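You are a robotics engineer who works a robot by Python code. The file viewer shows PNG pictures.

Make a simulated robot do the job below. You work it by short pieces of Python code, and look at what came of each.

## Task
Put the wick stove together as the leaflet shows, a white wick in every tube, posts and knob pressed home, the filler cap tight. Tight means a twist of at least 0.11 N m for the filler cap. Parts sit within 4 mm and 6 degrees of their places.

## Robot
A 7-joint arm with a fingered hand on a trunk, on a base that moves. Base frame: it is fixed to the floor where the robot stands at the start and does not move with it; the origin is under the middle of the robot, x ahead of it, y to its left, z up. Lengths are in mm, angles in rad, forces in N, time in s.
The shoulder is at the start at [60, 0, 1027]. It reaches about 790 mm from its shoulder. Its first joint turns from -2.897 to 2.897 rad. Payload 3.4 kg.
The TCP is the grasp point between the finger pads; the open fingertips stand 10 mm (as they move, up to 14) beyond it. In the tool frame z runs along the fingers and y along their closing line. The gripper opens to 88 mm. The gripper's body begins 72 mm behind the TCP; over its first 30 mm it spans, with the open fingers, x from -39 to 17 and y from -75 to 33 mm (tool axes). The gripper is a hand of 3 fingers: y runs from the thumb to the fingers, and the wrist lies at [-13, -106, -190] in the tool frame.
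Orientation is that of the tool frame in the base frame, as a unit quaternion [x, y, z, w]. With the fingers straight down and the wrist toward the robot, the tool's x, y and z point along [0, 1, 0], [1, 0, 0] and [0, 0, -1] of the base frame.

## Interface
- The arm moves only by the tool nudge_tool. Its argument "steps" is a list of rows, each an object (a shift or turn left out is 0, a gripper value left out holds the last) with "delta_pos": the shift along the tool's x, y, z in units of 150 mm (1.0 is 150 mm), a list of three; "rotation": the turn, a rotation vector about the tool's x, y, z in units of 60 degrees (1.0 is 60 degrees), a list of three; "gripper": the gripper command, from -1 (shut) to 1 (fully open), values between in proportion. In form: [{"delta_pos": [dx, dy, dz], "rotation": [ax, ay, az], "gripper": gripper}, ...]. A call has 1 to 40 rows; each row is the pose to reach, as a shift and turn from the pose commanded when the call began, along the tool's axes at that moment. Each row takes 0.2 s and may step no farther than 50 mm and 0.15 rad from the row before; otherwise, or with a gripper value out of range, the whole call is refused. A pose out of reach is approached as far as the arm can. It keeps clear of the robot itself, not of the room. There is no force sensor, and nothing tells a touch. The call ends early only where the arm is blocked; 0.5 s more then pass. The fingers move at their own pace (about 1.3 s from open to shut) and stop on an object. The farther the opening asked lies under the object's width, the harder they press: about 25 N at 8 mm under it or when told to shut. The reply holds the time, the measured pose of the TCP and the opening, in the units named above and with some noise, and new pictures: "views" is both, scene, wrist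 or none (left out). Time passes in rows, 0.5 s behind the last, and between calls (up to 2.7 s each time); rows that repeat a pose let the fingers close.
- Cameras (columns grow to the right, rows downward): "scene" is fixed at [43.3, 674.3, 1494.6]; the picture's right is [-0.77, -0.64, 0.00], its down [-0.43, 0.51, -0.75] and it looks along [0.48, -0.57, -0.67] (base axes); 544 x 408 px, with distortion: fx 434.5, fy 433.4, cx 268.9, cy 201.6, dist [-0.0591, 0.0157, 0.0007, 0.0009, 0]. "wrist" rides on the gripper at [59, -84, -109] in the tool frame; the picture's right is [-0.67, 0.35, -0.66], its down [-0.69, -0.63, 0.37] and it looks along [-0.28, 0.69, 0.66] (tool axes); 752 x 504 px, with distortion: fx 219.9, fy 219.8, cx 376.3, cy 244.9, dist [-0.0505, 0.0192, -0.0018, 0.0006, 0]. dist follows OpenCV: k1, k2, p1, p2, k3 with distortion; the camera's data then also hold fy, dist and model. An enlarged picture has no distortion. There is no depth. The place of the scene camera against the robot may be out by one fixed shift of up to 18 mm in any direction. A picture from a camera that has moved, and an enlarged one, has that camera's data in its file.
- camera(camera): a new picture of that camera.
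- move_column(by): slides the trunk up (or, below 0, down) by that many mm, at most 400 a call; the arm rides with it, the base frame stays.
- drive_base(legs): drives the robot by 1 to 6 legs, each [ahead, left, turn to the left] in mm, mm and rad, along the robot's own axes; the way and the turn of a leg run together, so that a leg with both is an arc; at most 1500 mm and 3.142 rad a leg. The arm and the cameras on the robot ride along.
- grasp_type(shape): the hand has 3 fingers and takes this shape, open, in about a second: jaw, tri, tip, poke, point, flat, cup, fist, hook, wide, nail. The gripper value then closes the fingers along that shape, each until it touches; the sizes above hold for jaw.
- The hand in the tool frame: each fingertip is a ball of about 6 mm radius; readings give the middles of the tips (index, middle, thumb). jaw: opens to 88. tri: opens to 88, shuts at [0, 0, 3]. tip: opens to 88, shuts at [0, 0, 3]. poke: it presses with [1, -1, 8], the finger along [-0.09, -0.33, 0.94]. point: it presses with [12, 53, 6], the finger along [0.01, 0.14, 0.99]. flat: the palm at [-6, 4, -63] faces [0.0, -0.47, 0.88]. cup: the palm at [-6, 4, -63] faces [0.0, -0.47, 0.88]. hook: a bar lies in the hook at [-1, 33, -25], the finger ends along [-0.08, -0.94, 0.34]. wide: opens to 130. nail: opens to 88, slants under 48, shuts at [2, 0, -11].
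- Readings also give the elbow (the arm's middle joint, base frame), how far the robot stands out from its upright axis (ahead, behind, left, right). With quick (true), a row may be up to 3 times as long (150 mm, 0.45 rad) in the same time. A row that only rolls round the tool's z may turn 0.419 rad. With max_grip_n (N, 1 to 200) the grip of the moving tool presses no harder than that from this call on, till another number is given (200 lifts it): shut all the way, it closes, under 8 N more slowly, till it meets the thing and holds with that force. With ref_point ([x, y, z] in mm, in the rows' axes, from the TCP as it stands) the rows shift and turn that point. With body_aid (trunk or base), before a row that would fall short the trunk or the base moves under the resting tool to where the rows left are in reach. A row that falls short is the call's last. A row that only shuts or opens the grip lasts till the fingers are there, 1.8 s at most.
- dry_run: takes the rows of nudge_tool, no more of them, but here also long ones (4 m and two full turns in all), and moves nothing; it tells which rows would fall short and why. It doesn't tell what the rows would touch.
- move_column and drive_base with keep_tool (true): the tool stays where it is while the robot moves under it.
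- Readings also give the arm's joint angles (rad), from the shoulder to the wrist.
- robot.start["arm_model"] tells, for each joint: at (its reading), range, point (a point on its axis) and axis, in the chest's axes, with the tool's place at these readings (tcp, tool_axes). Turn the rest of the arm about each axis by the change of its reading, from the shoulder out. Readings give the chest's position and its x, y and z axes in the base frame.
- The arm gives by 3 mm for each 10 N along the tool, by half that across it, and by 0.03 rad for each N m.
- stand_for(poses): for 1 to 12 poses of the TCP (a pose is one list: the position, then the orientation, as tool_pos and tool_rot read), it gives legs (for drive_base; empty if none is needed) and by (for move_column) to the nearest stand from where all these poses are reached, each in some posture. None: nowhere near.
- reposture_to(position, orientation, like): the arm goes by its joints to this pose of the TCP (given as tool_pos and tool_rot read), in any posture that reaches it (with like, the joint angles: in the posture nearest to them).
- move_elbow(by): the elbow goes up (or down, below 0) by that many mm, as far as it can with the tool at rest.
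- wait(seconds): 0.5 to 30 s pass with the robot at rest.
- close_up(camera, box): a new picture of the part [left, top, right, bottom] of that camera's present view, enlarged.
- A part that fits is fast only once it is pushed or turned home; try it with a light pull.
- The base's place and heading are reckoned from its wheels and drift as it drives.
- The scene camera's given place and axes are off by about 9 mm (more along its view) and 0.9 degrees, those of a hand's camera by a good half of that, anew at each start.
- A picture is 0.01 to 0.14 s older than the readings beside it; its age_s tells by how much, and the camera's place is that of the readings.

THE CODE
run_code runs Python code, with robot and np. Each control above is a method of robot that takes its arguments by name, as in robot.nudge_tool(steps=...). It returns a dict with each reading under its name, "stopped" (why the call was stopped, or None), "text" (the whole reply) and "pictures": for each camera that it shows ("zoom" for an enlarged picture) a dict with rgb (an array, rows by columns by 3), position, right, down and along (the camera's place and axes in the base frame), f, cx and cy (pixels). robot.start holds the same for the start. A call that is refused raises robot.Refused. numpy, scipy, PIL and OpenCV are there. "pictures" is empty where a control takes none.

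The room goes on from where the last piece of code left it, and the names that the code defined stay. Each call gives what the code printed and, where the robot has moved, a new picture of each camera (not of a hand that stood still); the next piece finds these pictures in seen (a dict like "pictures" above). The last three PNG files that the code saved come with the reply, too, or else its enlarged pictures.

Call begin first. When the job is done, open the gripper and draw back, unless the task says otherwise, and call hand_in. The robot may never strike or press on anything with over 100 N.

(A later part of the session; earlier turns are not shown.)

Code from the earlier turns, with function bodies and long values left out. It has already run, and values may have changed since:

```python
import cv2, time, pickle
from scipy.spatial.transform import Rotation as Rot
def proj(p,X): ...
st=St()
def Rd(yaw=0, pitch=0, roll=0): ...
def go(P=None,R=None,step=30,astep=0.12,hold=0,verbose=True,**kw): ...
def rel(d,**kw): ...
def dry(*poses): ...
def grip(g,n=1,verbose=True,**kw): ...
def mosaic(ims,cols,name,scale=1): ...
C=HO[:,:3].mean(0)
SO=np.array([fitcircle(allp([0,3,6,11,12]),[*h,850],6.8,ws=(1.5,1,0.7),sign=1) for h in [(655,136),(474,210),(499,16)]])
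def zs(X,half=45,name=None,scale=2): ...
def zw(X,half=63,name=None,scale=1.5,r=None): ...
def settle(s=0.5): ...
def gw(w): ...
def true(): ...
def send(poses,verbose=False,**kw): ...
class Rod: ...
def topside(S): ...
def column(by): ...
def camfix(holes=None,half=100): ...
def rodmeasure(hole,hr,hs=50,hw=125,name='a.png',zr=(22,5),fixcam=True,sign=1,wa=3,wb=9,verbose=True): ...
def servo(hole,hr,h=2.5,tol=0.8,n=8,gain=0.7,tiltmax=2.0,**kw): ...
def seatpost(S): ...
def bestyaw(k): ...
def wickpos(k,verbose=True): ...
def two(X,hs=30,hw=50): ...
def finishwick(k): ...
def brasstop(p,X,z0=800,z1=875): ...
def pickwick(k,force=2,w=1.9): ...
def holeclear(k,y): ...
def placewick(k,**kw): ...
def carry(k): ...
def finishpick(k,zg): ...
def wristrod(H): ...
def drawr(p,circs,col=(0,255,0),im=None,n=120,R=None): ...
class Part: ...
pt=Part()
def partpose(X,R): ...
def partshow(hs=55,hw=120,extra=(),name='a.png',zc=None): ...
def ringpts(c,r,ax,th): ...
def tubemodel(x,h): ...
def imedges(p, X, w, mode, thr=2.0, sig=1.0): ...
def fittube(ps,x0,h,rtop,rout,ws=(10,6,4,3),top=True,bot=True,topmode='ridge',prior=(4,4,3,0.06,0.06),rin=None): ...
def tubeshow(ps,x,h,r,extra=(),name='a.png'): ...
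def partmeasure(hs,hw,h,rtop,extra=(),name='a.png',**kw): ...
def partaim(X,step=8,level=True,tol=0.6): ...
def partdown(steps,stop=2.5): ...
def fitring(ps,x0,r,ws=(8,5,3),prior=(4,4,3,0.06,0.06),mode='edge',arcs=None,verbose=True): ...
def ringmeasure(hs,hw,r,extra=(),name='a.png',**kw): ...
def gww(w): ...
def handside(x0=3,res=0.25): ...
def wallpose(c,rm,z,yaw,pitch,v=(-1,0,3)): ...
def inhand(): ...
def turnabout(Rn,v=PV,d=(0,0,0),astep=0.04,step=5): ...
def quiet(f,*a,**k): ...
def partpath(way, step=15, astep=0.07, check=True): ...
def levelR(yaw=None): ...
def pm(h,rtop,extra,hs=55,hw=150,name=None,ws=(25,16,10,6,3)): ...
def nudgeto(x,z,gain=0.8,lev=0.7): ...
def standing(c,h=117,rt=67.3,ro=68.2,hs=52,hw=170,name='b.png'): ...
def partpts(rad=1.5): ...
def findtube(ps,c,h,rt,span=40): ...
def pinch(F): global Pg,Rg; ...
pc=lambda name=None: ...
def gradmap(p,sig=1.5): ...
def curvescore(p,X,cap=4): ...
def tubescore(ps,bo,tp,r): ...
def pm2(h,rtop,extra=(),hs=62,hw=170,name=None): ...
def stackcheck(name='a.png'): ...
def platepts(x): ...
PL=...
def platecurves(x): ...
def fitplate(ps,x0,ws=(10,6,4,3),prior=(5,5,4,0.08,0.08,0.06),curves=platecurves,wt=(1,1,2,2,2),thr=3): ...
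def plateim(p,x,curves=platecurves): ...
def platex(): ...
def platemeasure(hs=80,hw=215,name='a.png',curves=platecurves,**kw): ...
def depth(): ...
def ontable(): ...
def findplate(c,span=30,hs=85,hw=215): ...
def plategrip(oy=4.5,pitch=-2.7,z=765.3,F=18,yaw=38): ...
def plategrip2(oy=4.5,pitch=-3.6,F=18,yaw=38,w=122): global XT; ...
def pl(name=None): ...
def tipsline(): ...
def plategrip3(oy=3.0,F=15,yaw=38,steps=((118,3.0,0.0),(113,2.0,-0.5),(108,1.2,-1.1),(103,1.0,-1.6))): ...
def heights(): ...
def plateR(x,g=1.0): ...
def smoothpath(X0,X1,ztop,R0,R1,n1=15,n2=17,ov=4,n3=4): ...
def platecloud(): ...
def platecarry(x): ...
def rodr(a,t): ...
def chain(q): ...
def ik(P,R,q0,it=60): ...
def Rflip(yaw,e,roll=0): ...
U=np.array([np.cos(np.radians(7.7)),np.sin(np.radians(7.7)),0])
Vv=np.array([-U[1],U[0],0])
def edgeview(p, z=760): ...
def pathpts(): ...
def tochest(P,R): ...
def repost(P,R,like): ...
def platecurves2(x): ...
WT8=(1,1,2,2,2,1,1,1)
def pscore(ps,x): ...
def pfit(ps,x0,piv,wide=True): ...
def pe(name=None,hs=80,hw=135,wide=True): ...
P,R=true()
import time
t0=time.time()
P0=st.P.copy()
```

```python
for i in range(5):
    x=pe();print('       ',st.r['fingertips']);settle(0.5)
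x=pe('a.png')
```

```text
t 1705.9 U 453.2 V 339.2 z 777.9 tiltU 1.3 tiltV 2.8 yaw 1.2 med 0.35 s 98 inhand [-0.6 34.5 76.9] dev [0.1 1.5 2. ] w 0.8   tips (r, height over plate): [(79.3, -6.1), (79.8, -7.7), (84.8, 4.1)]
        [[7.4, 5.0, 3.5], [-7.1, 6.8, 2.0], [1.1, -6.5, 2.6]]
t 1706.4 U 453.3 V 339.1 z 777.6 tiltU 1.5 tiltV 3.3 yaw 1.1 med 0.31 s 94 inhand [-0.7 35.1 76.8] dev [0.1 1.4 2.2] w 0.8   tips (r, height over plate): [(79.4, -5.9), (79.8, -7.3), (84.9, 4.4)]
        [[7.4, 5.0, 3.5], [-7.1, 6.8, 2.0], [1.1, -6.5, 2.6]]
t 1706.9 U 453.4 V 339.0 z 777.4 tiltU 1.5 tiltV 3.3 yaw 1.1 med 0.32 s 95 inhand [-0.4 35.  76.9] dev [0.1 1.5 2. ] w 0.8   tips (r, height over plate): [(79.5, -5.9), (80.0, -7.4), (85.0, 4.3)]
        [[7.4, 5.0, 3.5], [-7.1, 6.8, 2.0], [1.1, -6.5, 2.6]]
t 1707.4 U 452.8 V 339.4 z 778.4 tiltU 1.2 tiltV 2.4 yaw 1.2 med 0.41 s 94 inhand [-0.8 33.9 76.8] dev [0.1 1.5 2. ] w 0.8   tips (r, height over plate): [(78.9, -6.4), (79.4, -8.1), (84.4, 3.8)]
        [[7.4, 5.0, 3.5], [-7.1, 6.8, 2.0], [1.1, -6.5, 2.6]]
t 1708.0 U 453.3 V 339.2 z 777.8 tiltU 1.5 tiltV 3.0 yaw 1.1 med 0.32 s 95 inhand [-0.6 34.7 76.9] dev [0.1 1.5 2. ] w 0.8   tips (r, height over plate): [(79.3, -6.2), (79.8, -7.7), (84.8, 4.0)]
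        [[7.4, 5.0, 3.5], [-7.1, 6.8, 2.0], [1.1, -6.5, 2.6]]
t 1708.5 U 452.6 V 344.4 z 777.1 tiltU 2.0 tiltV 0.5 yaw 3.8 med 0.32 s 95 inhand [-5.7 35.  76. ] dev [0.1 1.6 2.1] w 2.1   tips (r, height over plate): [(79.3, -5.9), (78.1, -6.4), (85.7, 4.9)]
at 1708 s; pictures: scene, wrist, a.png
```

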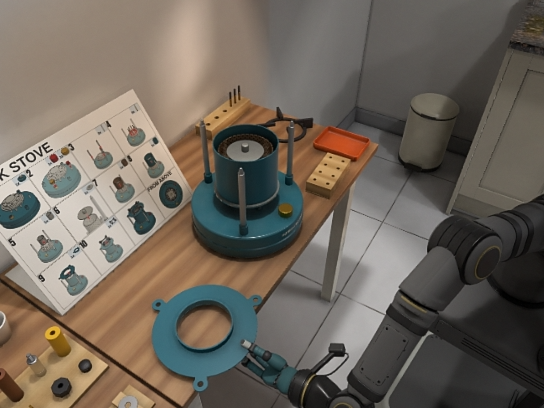

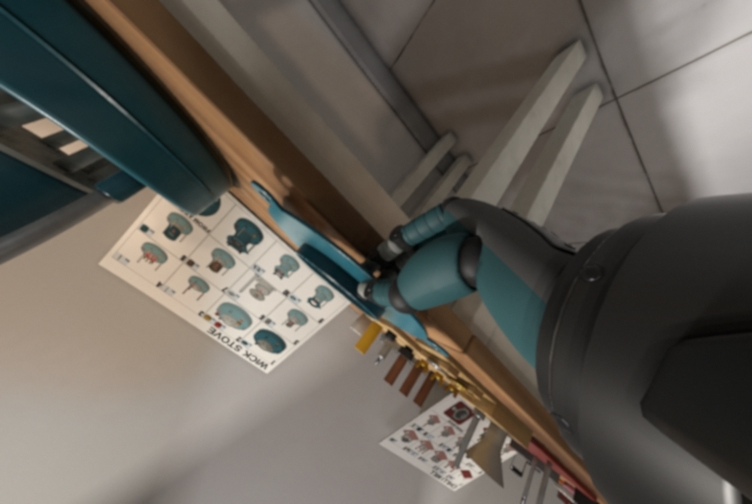

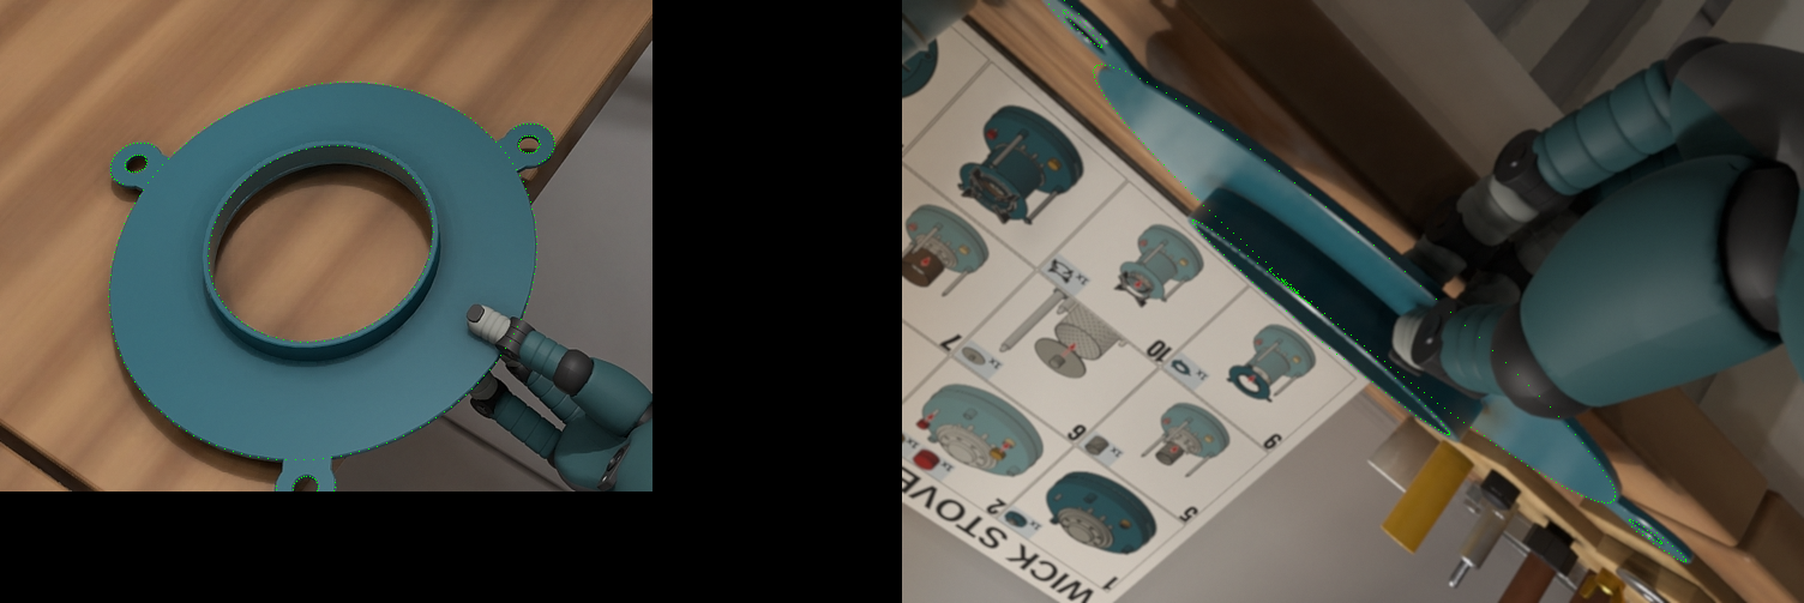

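```python
grip(-1,verbose=False,max_grip_n=10);settle(1.0);x=pe()
def UV(u,v,z): return u*U+v*Vv+np.array([0,0,z])
def glide(W,R1=None,v=12,verbose=False):
    # smooth polyline for the TCP command, eased at both ends
    W=np.array([st.P]+[np.array(w,float) for w in W]);s=np.r_[0,np.cumsum(np.linalg.norm(np.diff(W,axis=0),axis=1))]
    n=int(np.ceil(s[-1]/v))+4;sp=np.minimum(np.minimum(np.arange(1,n+1),np.arange(n,0,-1)),5);t=np.cumsum(sp)/sp.sum()
    X=np.stack([np.interp(t*s[-1],s,W[:,k]) for k in range(3)],1)
    if n>6: X[1:-1]=(X[:-2]+2*X[1:-1]+X[2:])/4
    R1=st.R if R1 is None else R1;rv=Rot.from_matrix(R1@st.R.T).as_rotvec();Ra=st.R.copy()
    return send([(X[i],Rot.from_rotvec(rv*t[i]).as_matrix()@Ra) for i in range(n)],verbose=verbose)
u0,v0=st.P@U,st.P@Vv;print(u0,v0,st.P)
glide([UV(u0,v0,815),UV(u0+45,v0,870)],v=9);x=pe('a.png');print(st.r['joint angles'])
```

```text
t 1709.8 U 452.5 V 340.0 z 777.1 tiltU 1.2 tiltV 3.2 yaw 1.2 med 0.59 s 92 inhand [-1.4 35.  75.9] dev [0.1 1.5 2. ] w 0.7   tips (r, height over plate): [(78.0, -5.1), (78.6, -6.9), (83.6, 6.3)]
368.6356111040573 337.0035205341261 [320.16 383.36 775.05]
t 1713.6 U 498.3 V 339.5 z 868.6 tiltU 3.2 tiltV 2.0 yaw 1.0 med 0.25 s 88 inhand [-1.5 37.2 74.7] dev [1.1 1.1 1.1] w 1.3   tips (r, height over plate): [(78.3, -5.1), (78.2, -7.3), (83.8, 5.9)]
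[-1.023, 1.031, 0.291, 1.229, 1.229, -1.176, 2.185]
at 1714 s; pictures: scene, wrist, a.png
```

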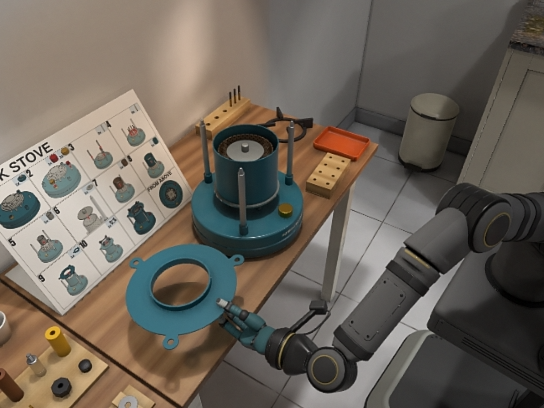

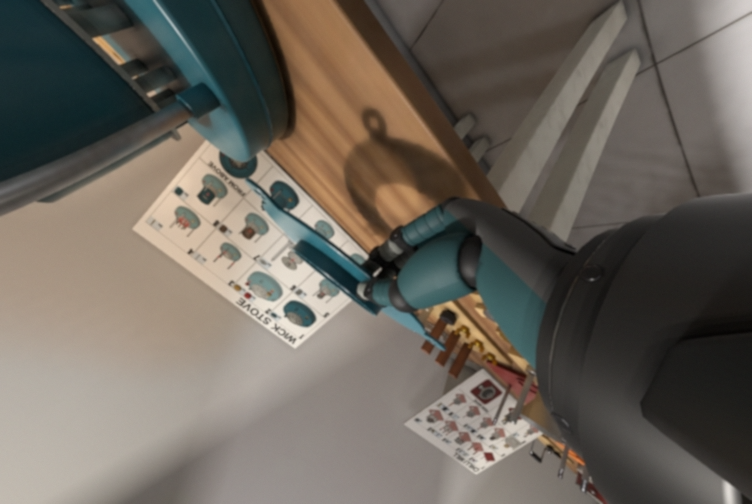

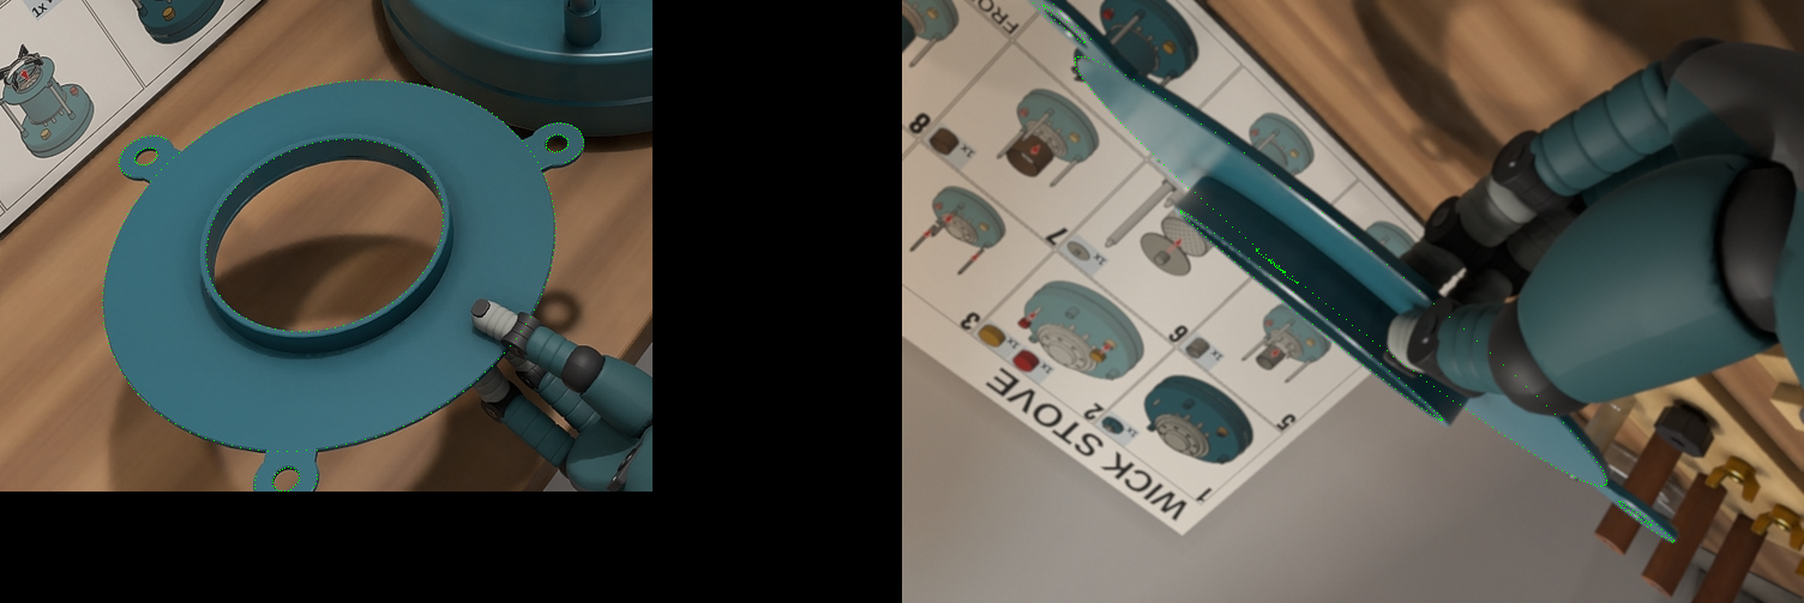

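```python
glide([UV(450,325,1060)],Rflip(7.7,27.5),v=11);x=pe('a.png');print(st.r['joint angles'])
print(dry((UV(450,47,1060),st.R),(UV(469,47,1030),st.R),(UV(469,47,990),st.R),(UV(420,47,985),st.R)))
```

```text
t 1718.5 U 533.4 V 327.8 z 1062.9 tiltU 0.7 tiltV 2.1 yaw 1.2 med 0.32 s 90 inhand [-2.6 36.8 75.2] dev [-0.3  0.2  1.1] w 1.3   tips (r, height over plate): [(78.6, -5.8), (78.4, -7.9), (84.1, 5.3)]
[-0.922, 0.77, 0.374, 1.079, 1.379, -1.1, 1.749]
every row is in reach
fingertips at the last pose, as now bent (base frame): [[421.0, 97.0, 981.0], [420.0, 111.0, 980.0], [414.0, 103.0, 993.0]]
at 1718 s; pictures: scene, wrist, a.png
```

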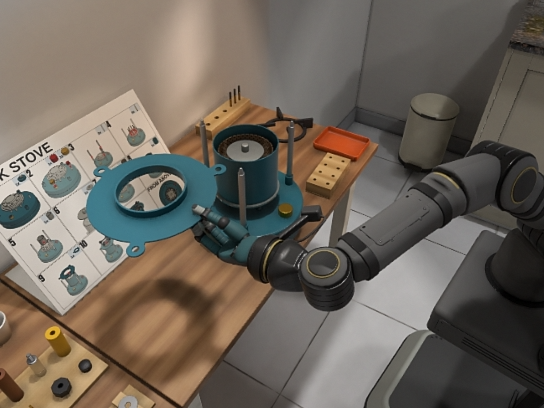

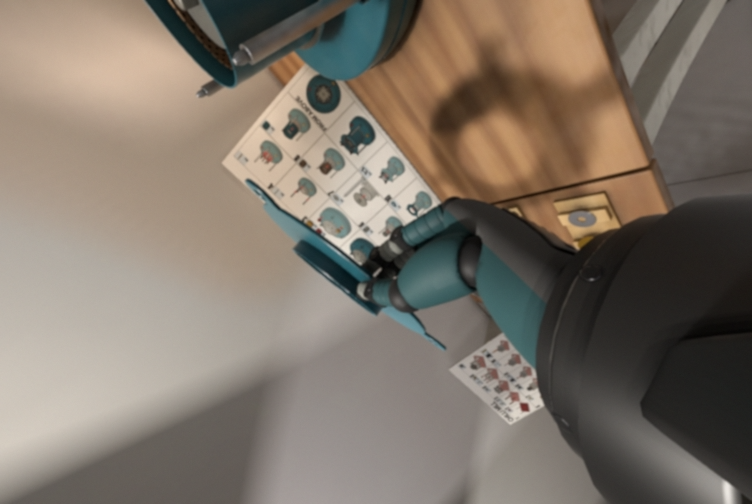

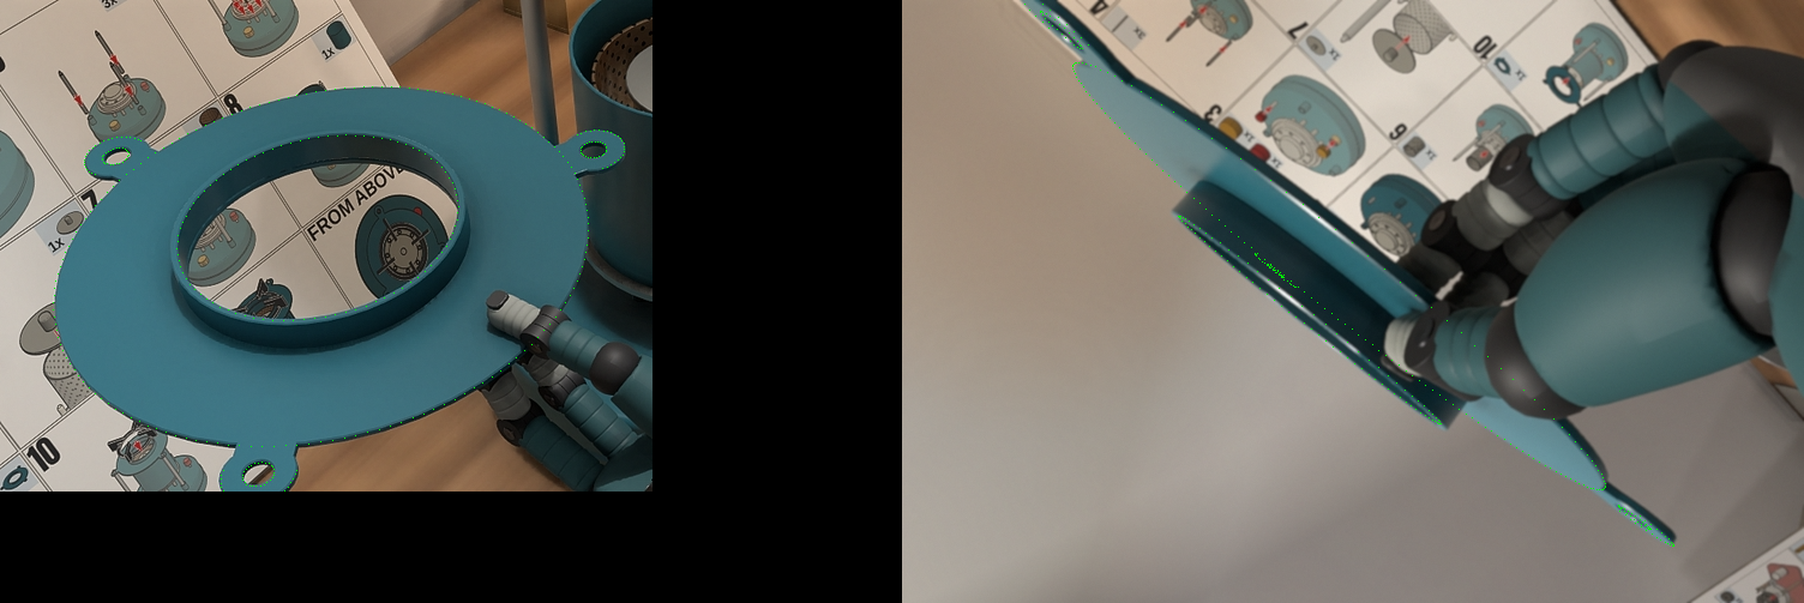

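```python
def aim(x,z,g=1.0,gR=1.0,dxy=(0,0)):
    # command that puts the plate at C, level, yaw 0
    P,R=true();Q=platepts(np.array([0,0,0,*(x[3:]*gR)]));Rn=Q.T@st.R
    tgt=np.array([C[0]+dxy[0],C[1]+dxy[1],z]);d=(tgt-x[:3])*g
    return st.P+d+R@pt.top-Q.T@R@pt.top,Rn
Pn,Rn=aim(x,1062);print(Pn@U,Pn@Vv,Pn[2])
glide([UV(450,Pn@Vv,1060)],Rn,v=12);x=pe();print(st.r['joint angles'])
Pn,Rn=aim(x,1032);glide([Pn],Rn,v=8);x=pe('a.png',hs=70)
```

```text
469.92947179406593 45.568056325649096 1058.017020471812
t 1724.6 U 532.6 V 49.7 z 1063.9 tiltU 0.1 tiltV -0.5 yaw 0.2 med 0.28 s 91 inhand [-5.9 37.1 75.1] dev [-1.3  0.2  1. ] w 1.3   tips (r, height over plate): [(79.2, -5.8), (78.3, -7.3), (84.3, 5.1)]
[-0.461, 0.012, 0.185, 2.128, 0.986, -0.644, 2.384]
t 1726.8 U 554.3 V 45.5 z 1032.3 tiltU 0.3 tiltV -0.2 yaw -0.0 med 0.31 s 91 inhand [-5.3 37.6 74.3] dev [ 0.3 -0.4  2.4] w 1.3   tips (r, height over plate): [(78.6, -5.2), (77.9, -6.7), (83.9, 5.7)]
at 1727 s; pictures: scene, wrist, a.png
```

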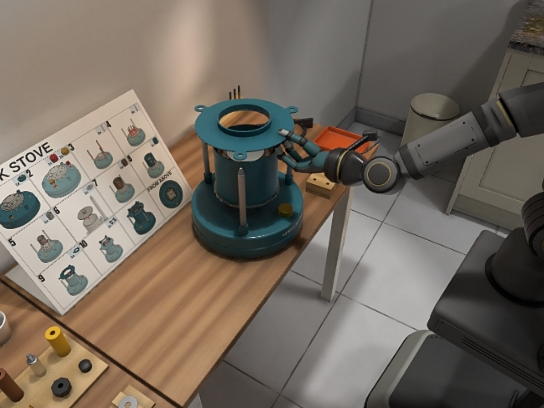

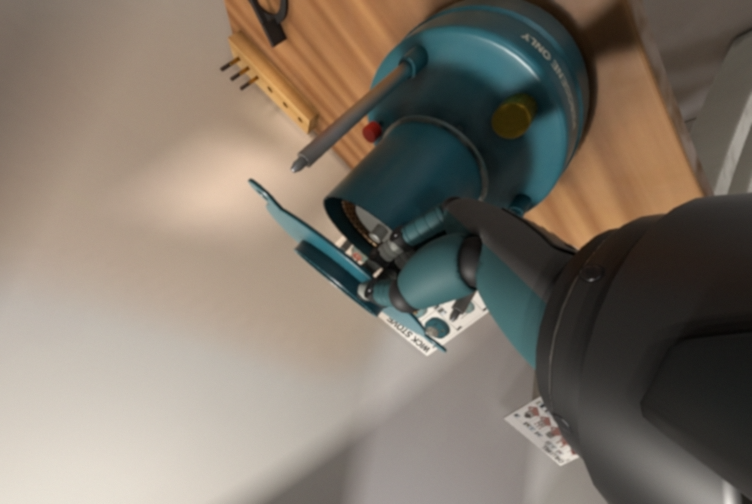

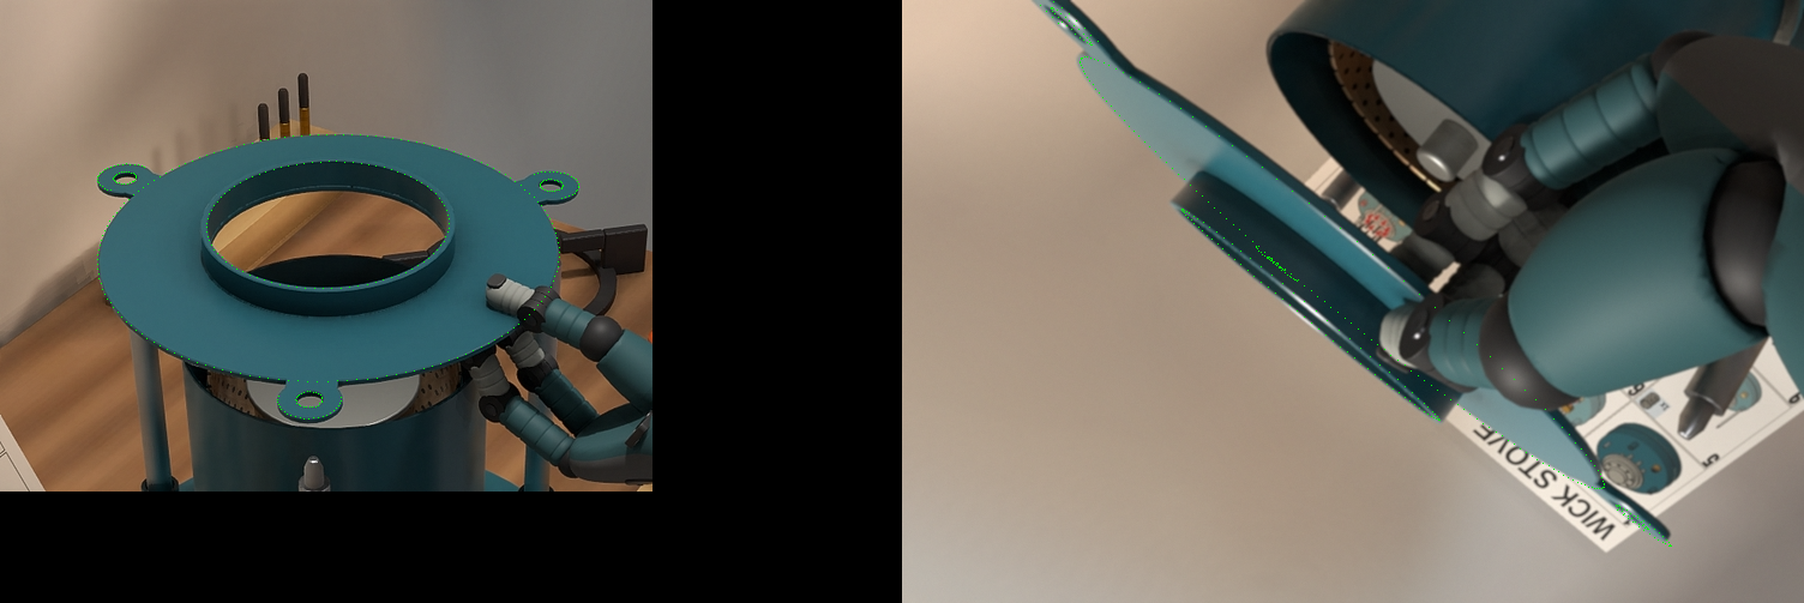

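```python
Pn,Rn=aim(x,1011.5,gR=0.7);glide([Pn],Rn,v=6);x=pe(hs=70,wide=False)
def earviews(x,name='a.png'):
    ims=[]
    for k,cam in ((0,'s'),(1,'s'),(2,'s'),(1,'w'),(2,'w')):
        X=np.array([*SO[k][:2],1002.]);p=zs(X,14) if cam=='s' else zw(X,24 if k==1 else 36)
        im=cv2.resize(p['rgb'],None,fx=1,fy=1).copy()
        for z,r in ((1004.5,1.5),(992,6)):
            for u in proj(p,ringpts([*SO[k][:2],z],r,[0,0,1],np.linspace(0,2*np.pi,20))): cv2.circle(im,(int(round(u[0])),int(round(u[1]))),1,(255,0,0),-1)
        cs_=platecurves2(x)
        for X_ in (cs_[2+k],cs_[5+k]):
            for u in proj(p,X_): cv2.circle(im,(int(round(u[0])),int(round(u[1]))),1,(0,255,0),-1)
        ims.append(cv2.resize(im,(600,int(600*im.shape[0]/im.shape[1]))))
    h=max(i.shape[0] for i in ims);ims=[np.pad(i,((0,h-i.shape[0]),(0,0),(0,0))) for i in ims]
    mosaic(ims,3,name,1.0)
    for k in range(3):
        e=x[:3]+platepts(x)@PL[2+k][0];print('ear',k,'dU %.1f dV %.1f z %.1f'%((e[:2]-SO[k][:2])@U[:2],(e[:2]-SO[k][:2])@Vv[:2],e[2]))
earviews(x)
```

```text
t 1729.1 U 552.7 V 46.7 z 1011.3 tiltU 0.0 tiltV -0.0 yaw 0.1 med 0.32 s 91 inhand [-5.4 37.2 75.1] dev [-0.8 -0.4  1.4] w 1.3   tips (r, height over plate): [(79.1, -5.8), (78.3, -7.4), (84.4, 5.1)]
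ear 0 dU -0.4 dV 0.4 z 1011.2
ear 1 dU -1.0 dV 0.4 z 1011.4
ear 2 dU -0.7 dV -0.1 z 1011.2
at 1729 s; pictures: scene, wrist, a.png
```

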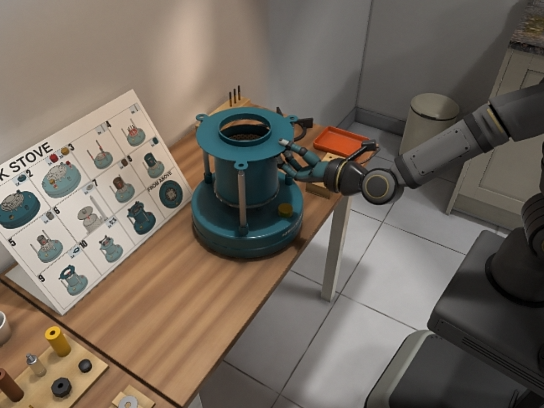

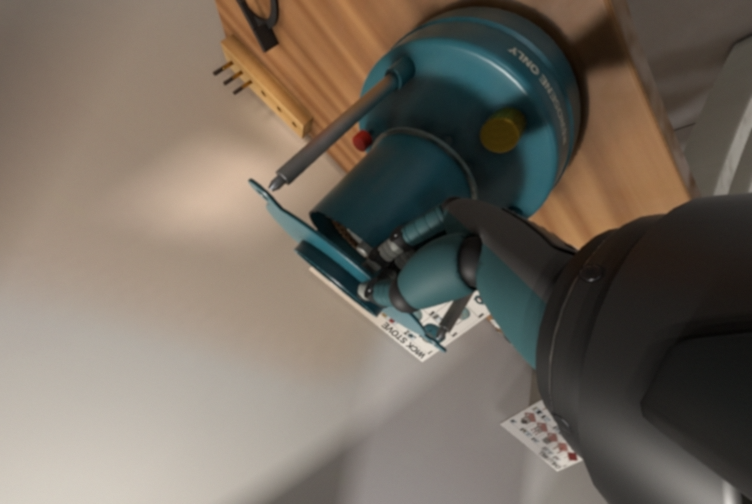

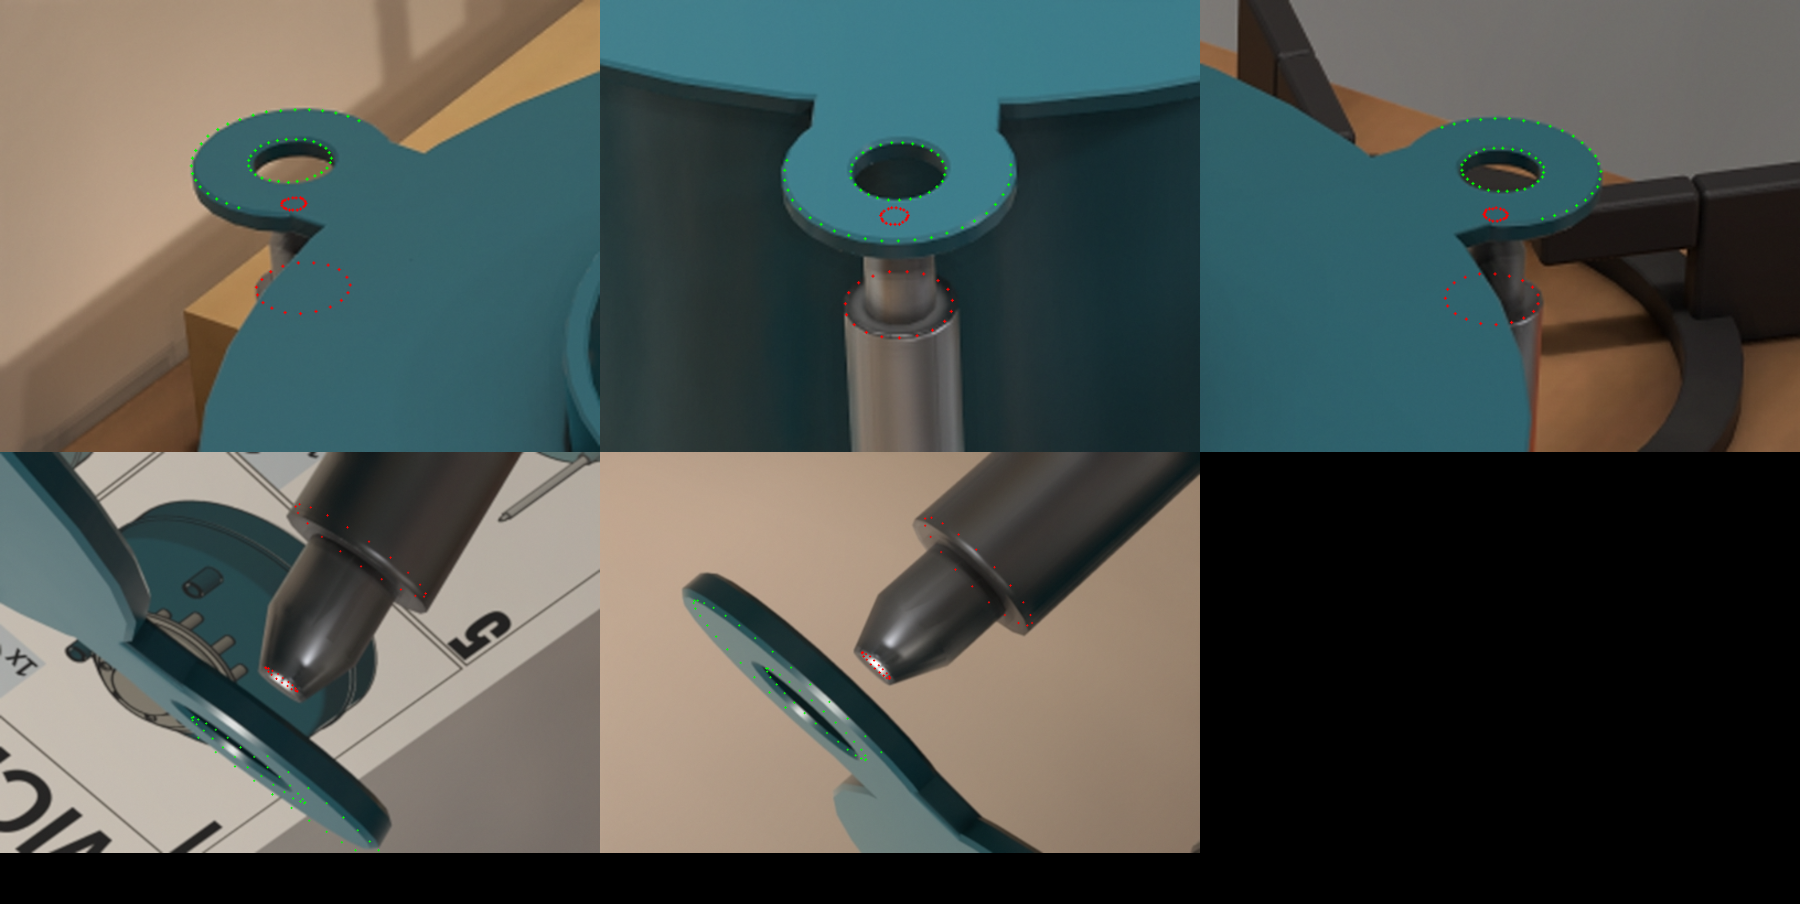

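```python
rel(0.4*U+[0,0,-9],step=3,verbose=False);x=pe(hs=70,wide=False)
ok=np.hypot(*(x[:2]-C[:2]))<2 and abs(np.degrees(x[3:5])).max()<1.5 and x[2]<1004
if ok:
    rel([0,0,-6],step=2,verbose=False);x=pe(hs=70,wide=False)
earviews(x)
```

```text
t 1730.2 U 553.6 V 47.6 z 1001.6 tiltU -0.1 tiltV 0.1 yaw 0.1 med 0.30 s 90 inhand [-5.5 37.  74.2] dev [0.4 0.6 0.9] w 1.4   tips (r, height over plate): [(78.3, -5.5), (77.5, -7.1), (83.9, 6.4)]
t 1731.8 U 554.0 V 47.4 z 996.3 tiltU -0.6 tiltV -0.0 yaw 0.1 med 0.33 s 90 inhand [-5.4 36.4 75.1] dev [0.4 0.4 0.6] w 1.4   tips (r, height over plate): [(78.8, -5.8), (78.0, -7.3), (84.3, 6.2)]
ear 0 dU 0.8 dV 0.9 z 997.6
ear 1 dU 0.4 dV 1.1 z 995.8
ear 2 dU 0.5 dV 0.7 z 995.6
at 1732 s; pictures: scene, wrist, a.png
```

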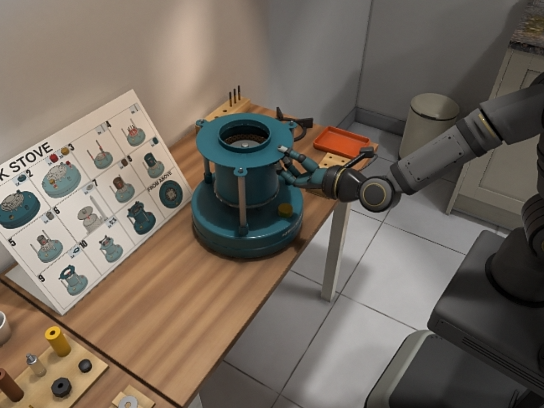

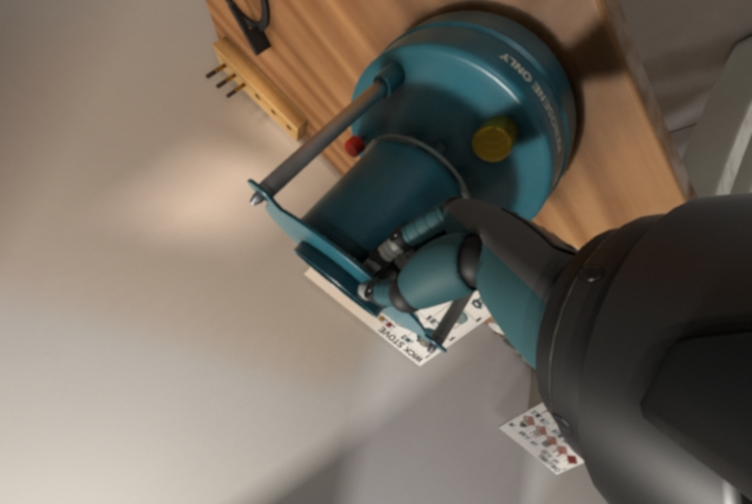

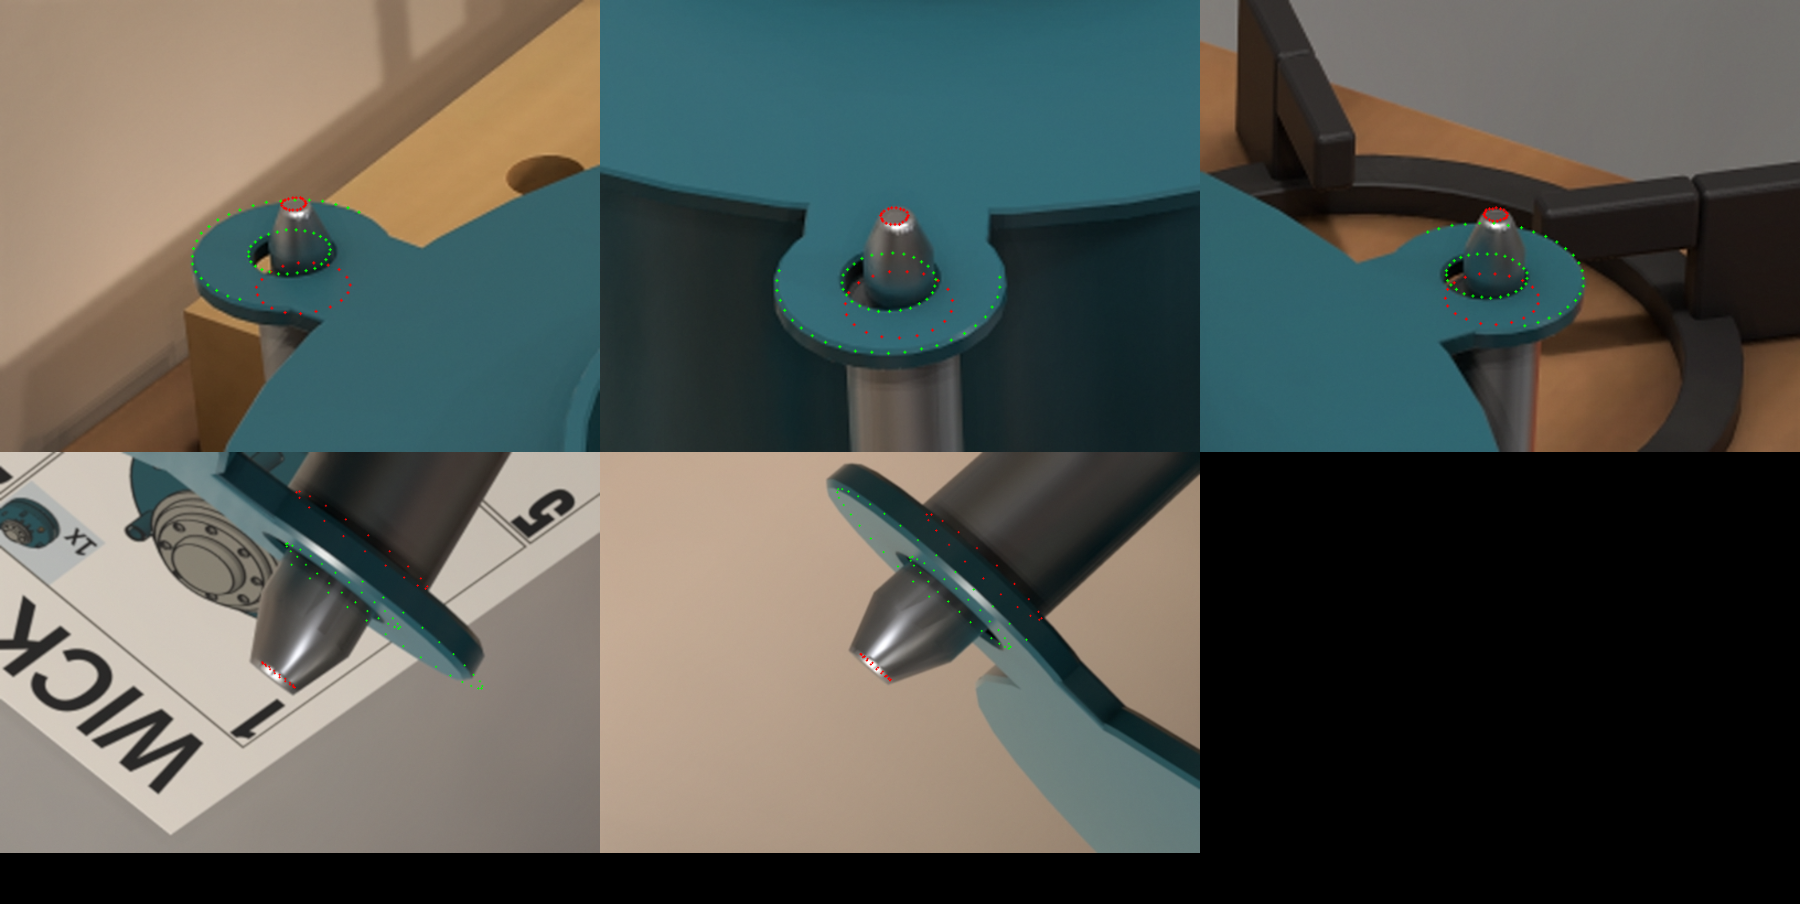

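```python
rel(-0.6*U-0.7*Vv+[0,0,-0.3],verbose=False)
grip(gw(9),verbose=False);settle(0.3);print(st.r['width'],st.r['fingertips'])
xs=pe(hs=70,wide=False)
send([(st.P-3*U,st.R,gw(12)),(st.P-6*U,st.R,gw(16))])
rel(-45*U,step=8,verbose=False)
P,R=true();pt.top=R.T@(np.array([C[0],C[1],995])-P);pt.Q=R.T
x=pe(hs=70,wide=False);earviews(x)
```

```text
Traceback (most recent call last):
  File "code235", line 2, in <module>
    grip(gw(9),verbose=False);settle(0.3);print(st.r['width'],st.r['fingertips'])
                              ~~~~~~^^^^^
  File "code19", line 12, in settle
    st.r=robot.wait(seconds=s); return st.r
         ~~~~~~~~~~^^^^^^^^^^^
Refused: 0.3 is not a number from 0.5 to 30
at 1734 s; pictures: scene, wrist
```

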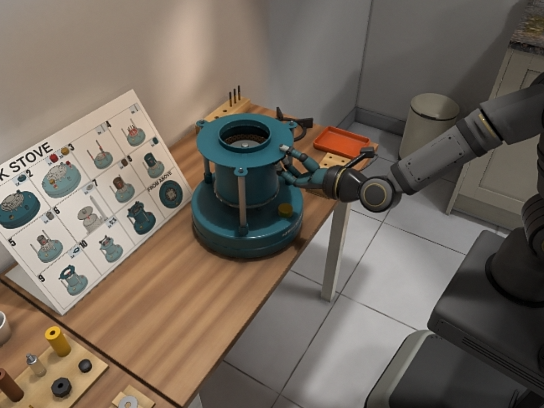

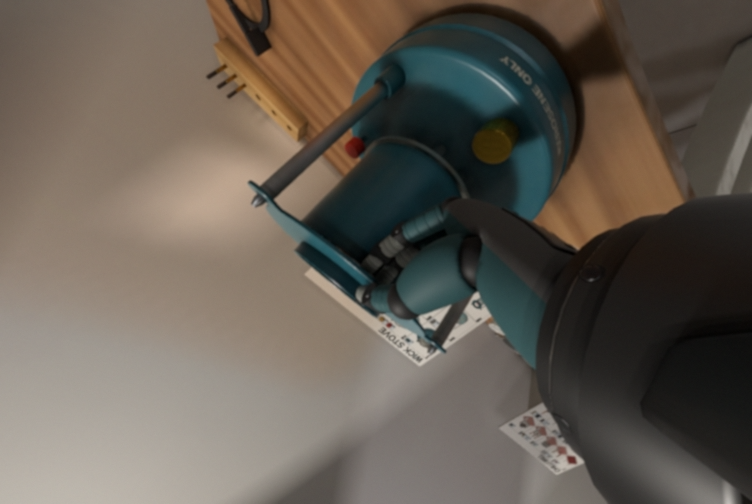

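```python
print(st.r['width'],st.r['fingertips'])
send([(st.P-3*U,st.R,gw(12)),(st.P-6*U,st.R,gw(16))])
rel(-45*U,step=8,verbose=False)
P,R=true();pt.top=R.T@(np.array([C[0],C[1],995])-P);pt.Q=R.T
x=pe(hs=70,wide=False);earviews(x)
```

```text
9.3 [[7.3, 8.2, 3.6], [-8.1, 8.3, 2.9], [0.7, -11.2, 2.0]]
t 1736.0 U 554.4 V 45.9 z 995.0 tiltU -0.1 tiltV -0.1 yaw 0.2 med 0.29 s 93 inhand [ -5.9  63.1 121.1] dev [-0.8  0.1  0.8] w 17.5   tips (r, height over plate): [(127.1, -13.0), (127.3, -13.2), (141.2, 10.5)]
ear 0 dU 1.2 dV -0.4 z 995.1
ear 1 dU 0.6 dV -0.4 z 995.0
ear 2 dU 1.0 dV -0.9 z 994.8
at 1736 s; pictures: scene, wrist, a.png
```

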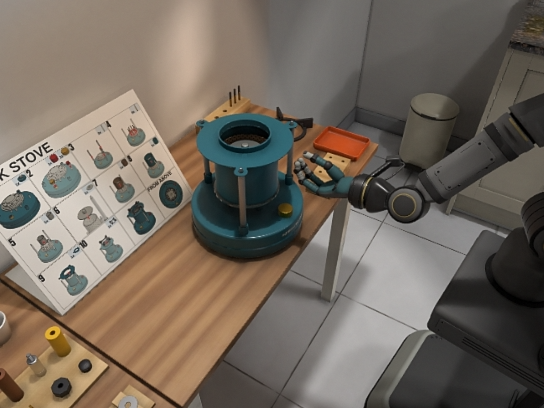

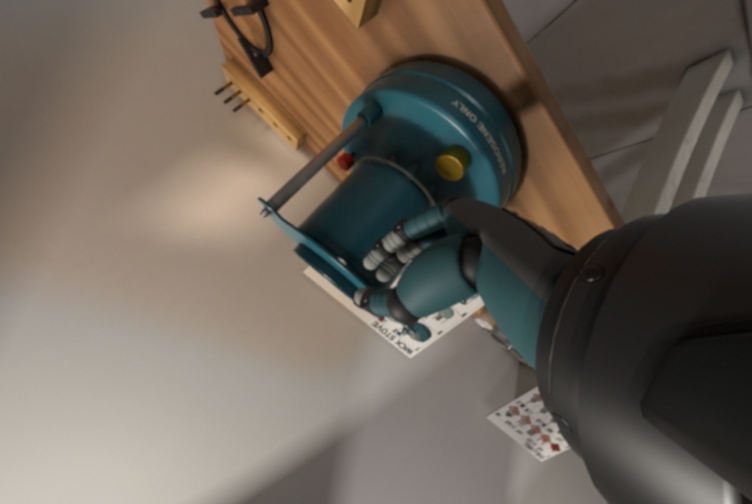

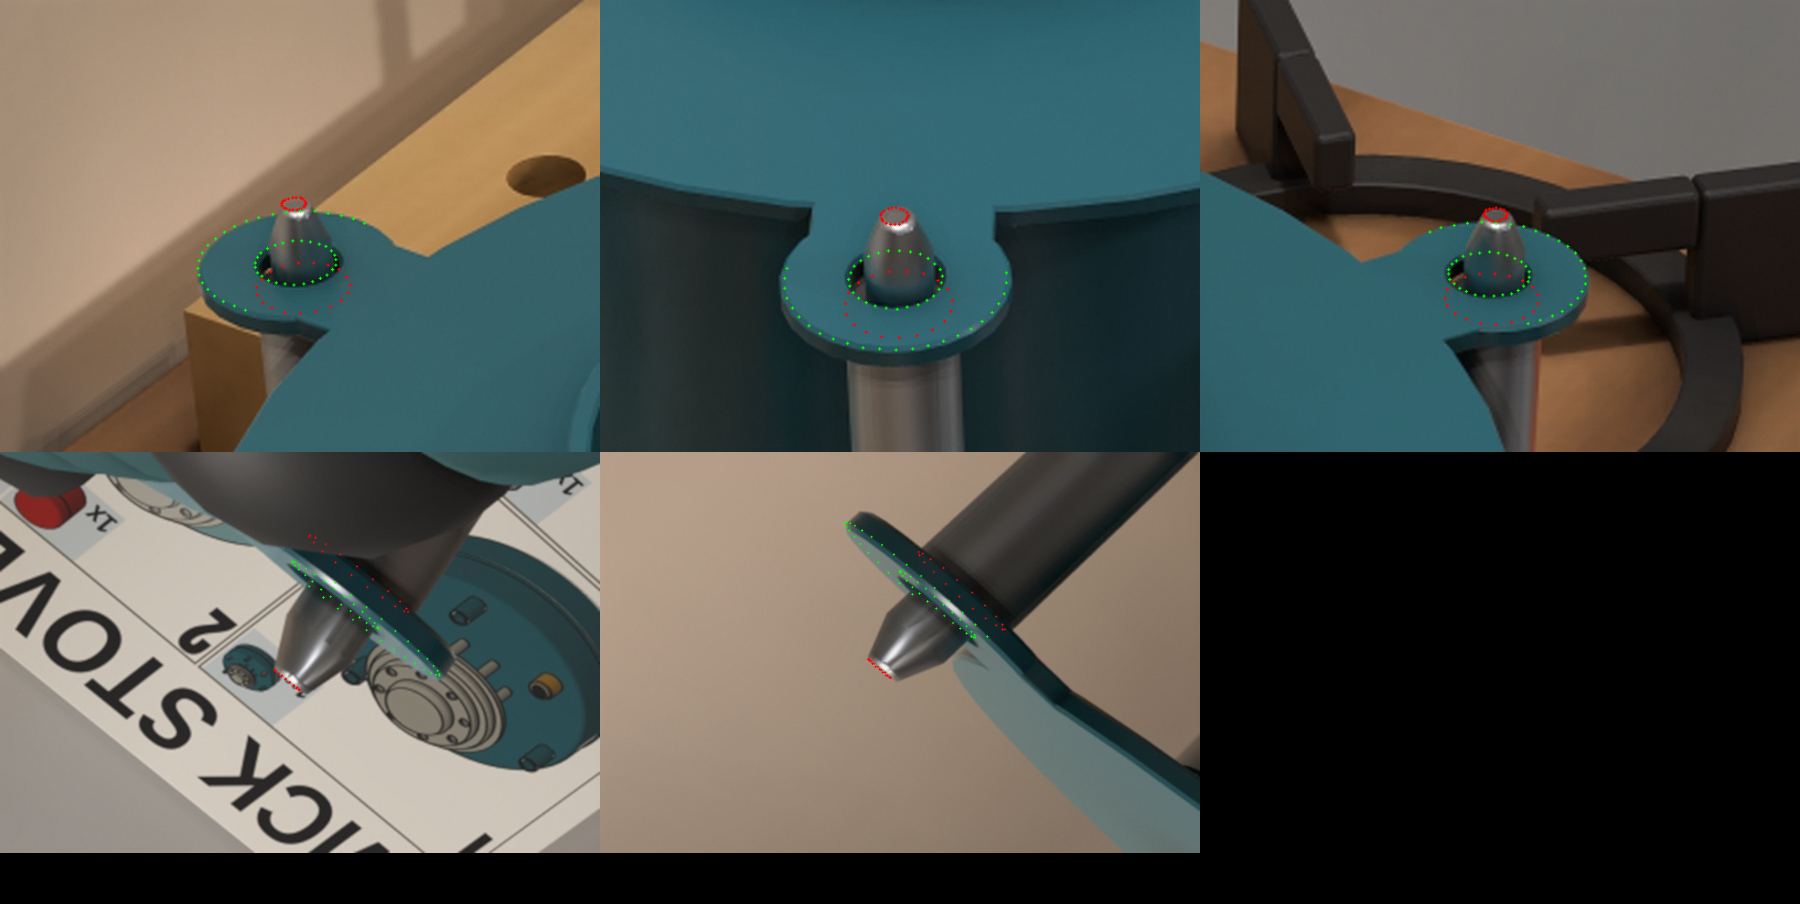

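```python
XP=x.copy()
print(dry((UV(380,60,1010),st.R),(UV(300,300,1000),st.R)))
go(UV(380,60,1010),verbose=False);go(UV(300,300,1000),verbose=False)
q=np.array(st.r['joint angles']);print(q)
Pd=np.array([210,260,1060.]);Rdn=Rd(35)
qq,e,m=ik(*tochest(Pd,Rdn),[-0.36,0.1,0.5,1.57,-0.32,1.03,0.58]);print(qq.round(2),e,m)
Cp=np.array(st.r['chest position'])+st.Ct
for t in np.linspace(0,1,7):
    p_,r_,pts,_=chain(q+(qq-q)*t);print((p_+Cp).round(),(pts[5]+Cp).round(),(pts[3]+Cp).round())
```

```text
every row is in reach
fingertips at the last pose, as now bent (base frame): [[271.0, 332.0, 988.0], [270.0, 346.0, 989.0], [256.0, 337.0, 1013.0]]
[-1.01  0.55  0.49  1.68  1.35 -1.42  2.17]
[-0.42 -0.07  0.6   1.59 -0.24  1.02  0.48] 5.215686336773295e-16 0.9774677451574367
[ 261.  337. 1000.] [  44.  327. 1003.] [  42.   49. 1147.]
[ 267.  414. 1069.] [  75.  313. 1050.] [  42.   24. 1163.]
[ 233.  464. 1124.] [ 100.  294. 1095.] [  36.   -1. 1176.]
[ 187.  477. 1138.] [ 119.  270. 1138.] [  26.  -25. 1187.]
[ 163.  447. 1112.] [ 131.  243. 1179.] [  11.  -45. 1195.]
[ 176.  374. 1073.] [ 135.  215. 1216.] [  -8.  -62. 1200.]
[ 210.  259. 1060.] [ 131.  188. 1250.] [ -30.  -75. 1203.]
at 1739 s; pictures: scene, wrist
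```

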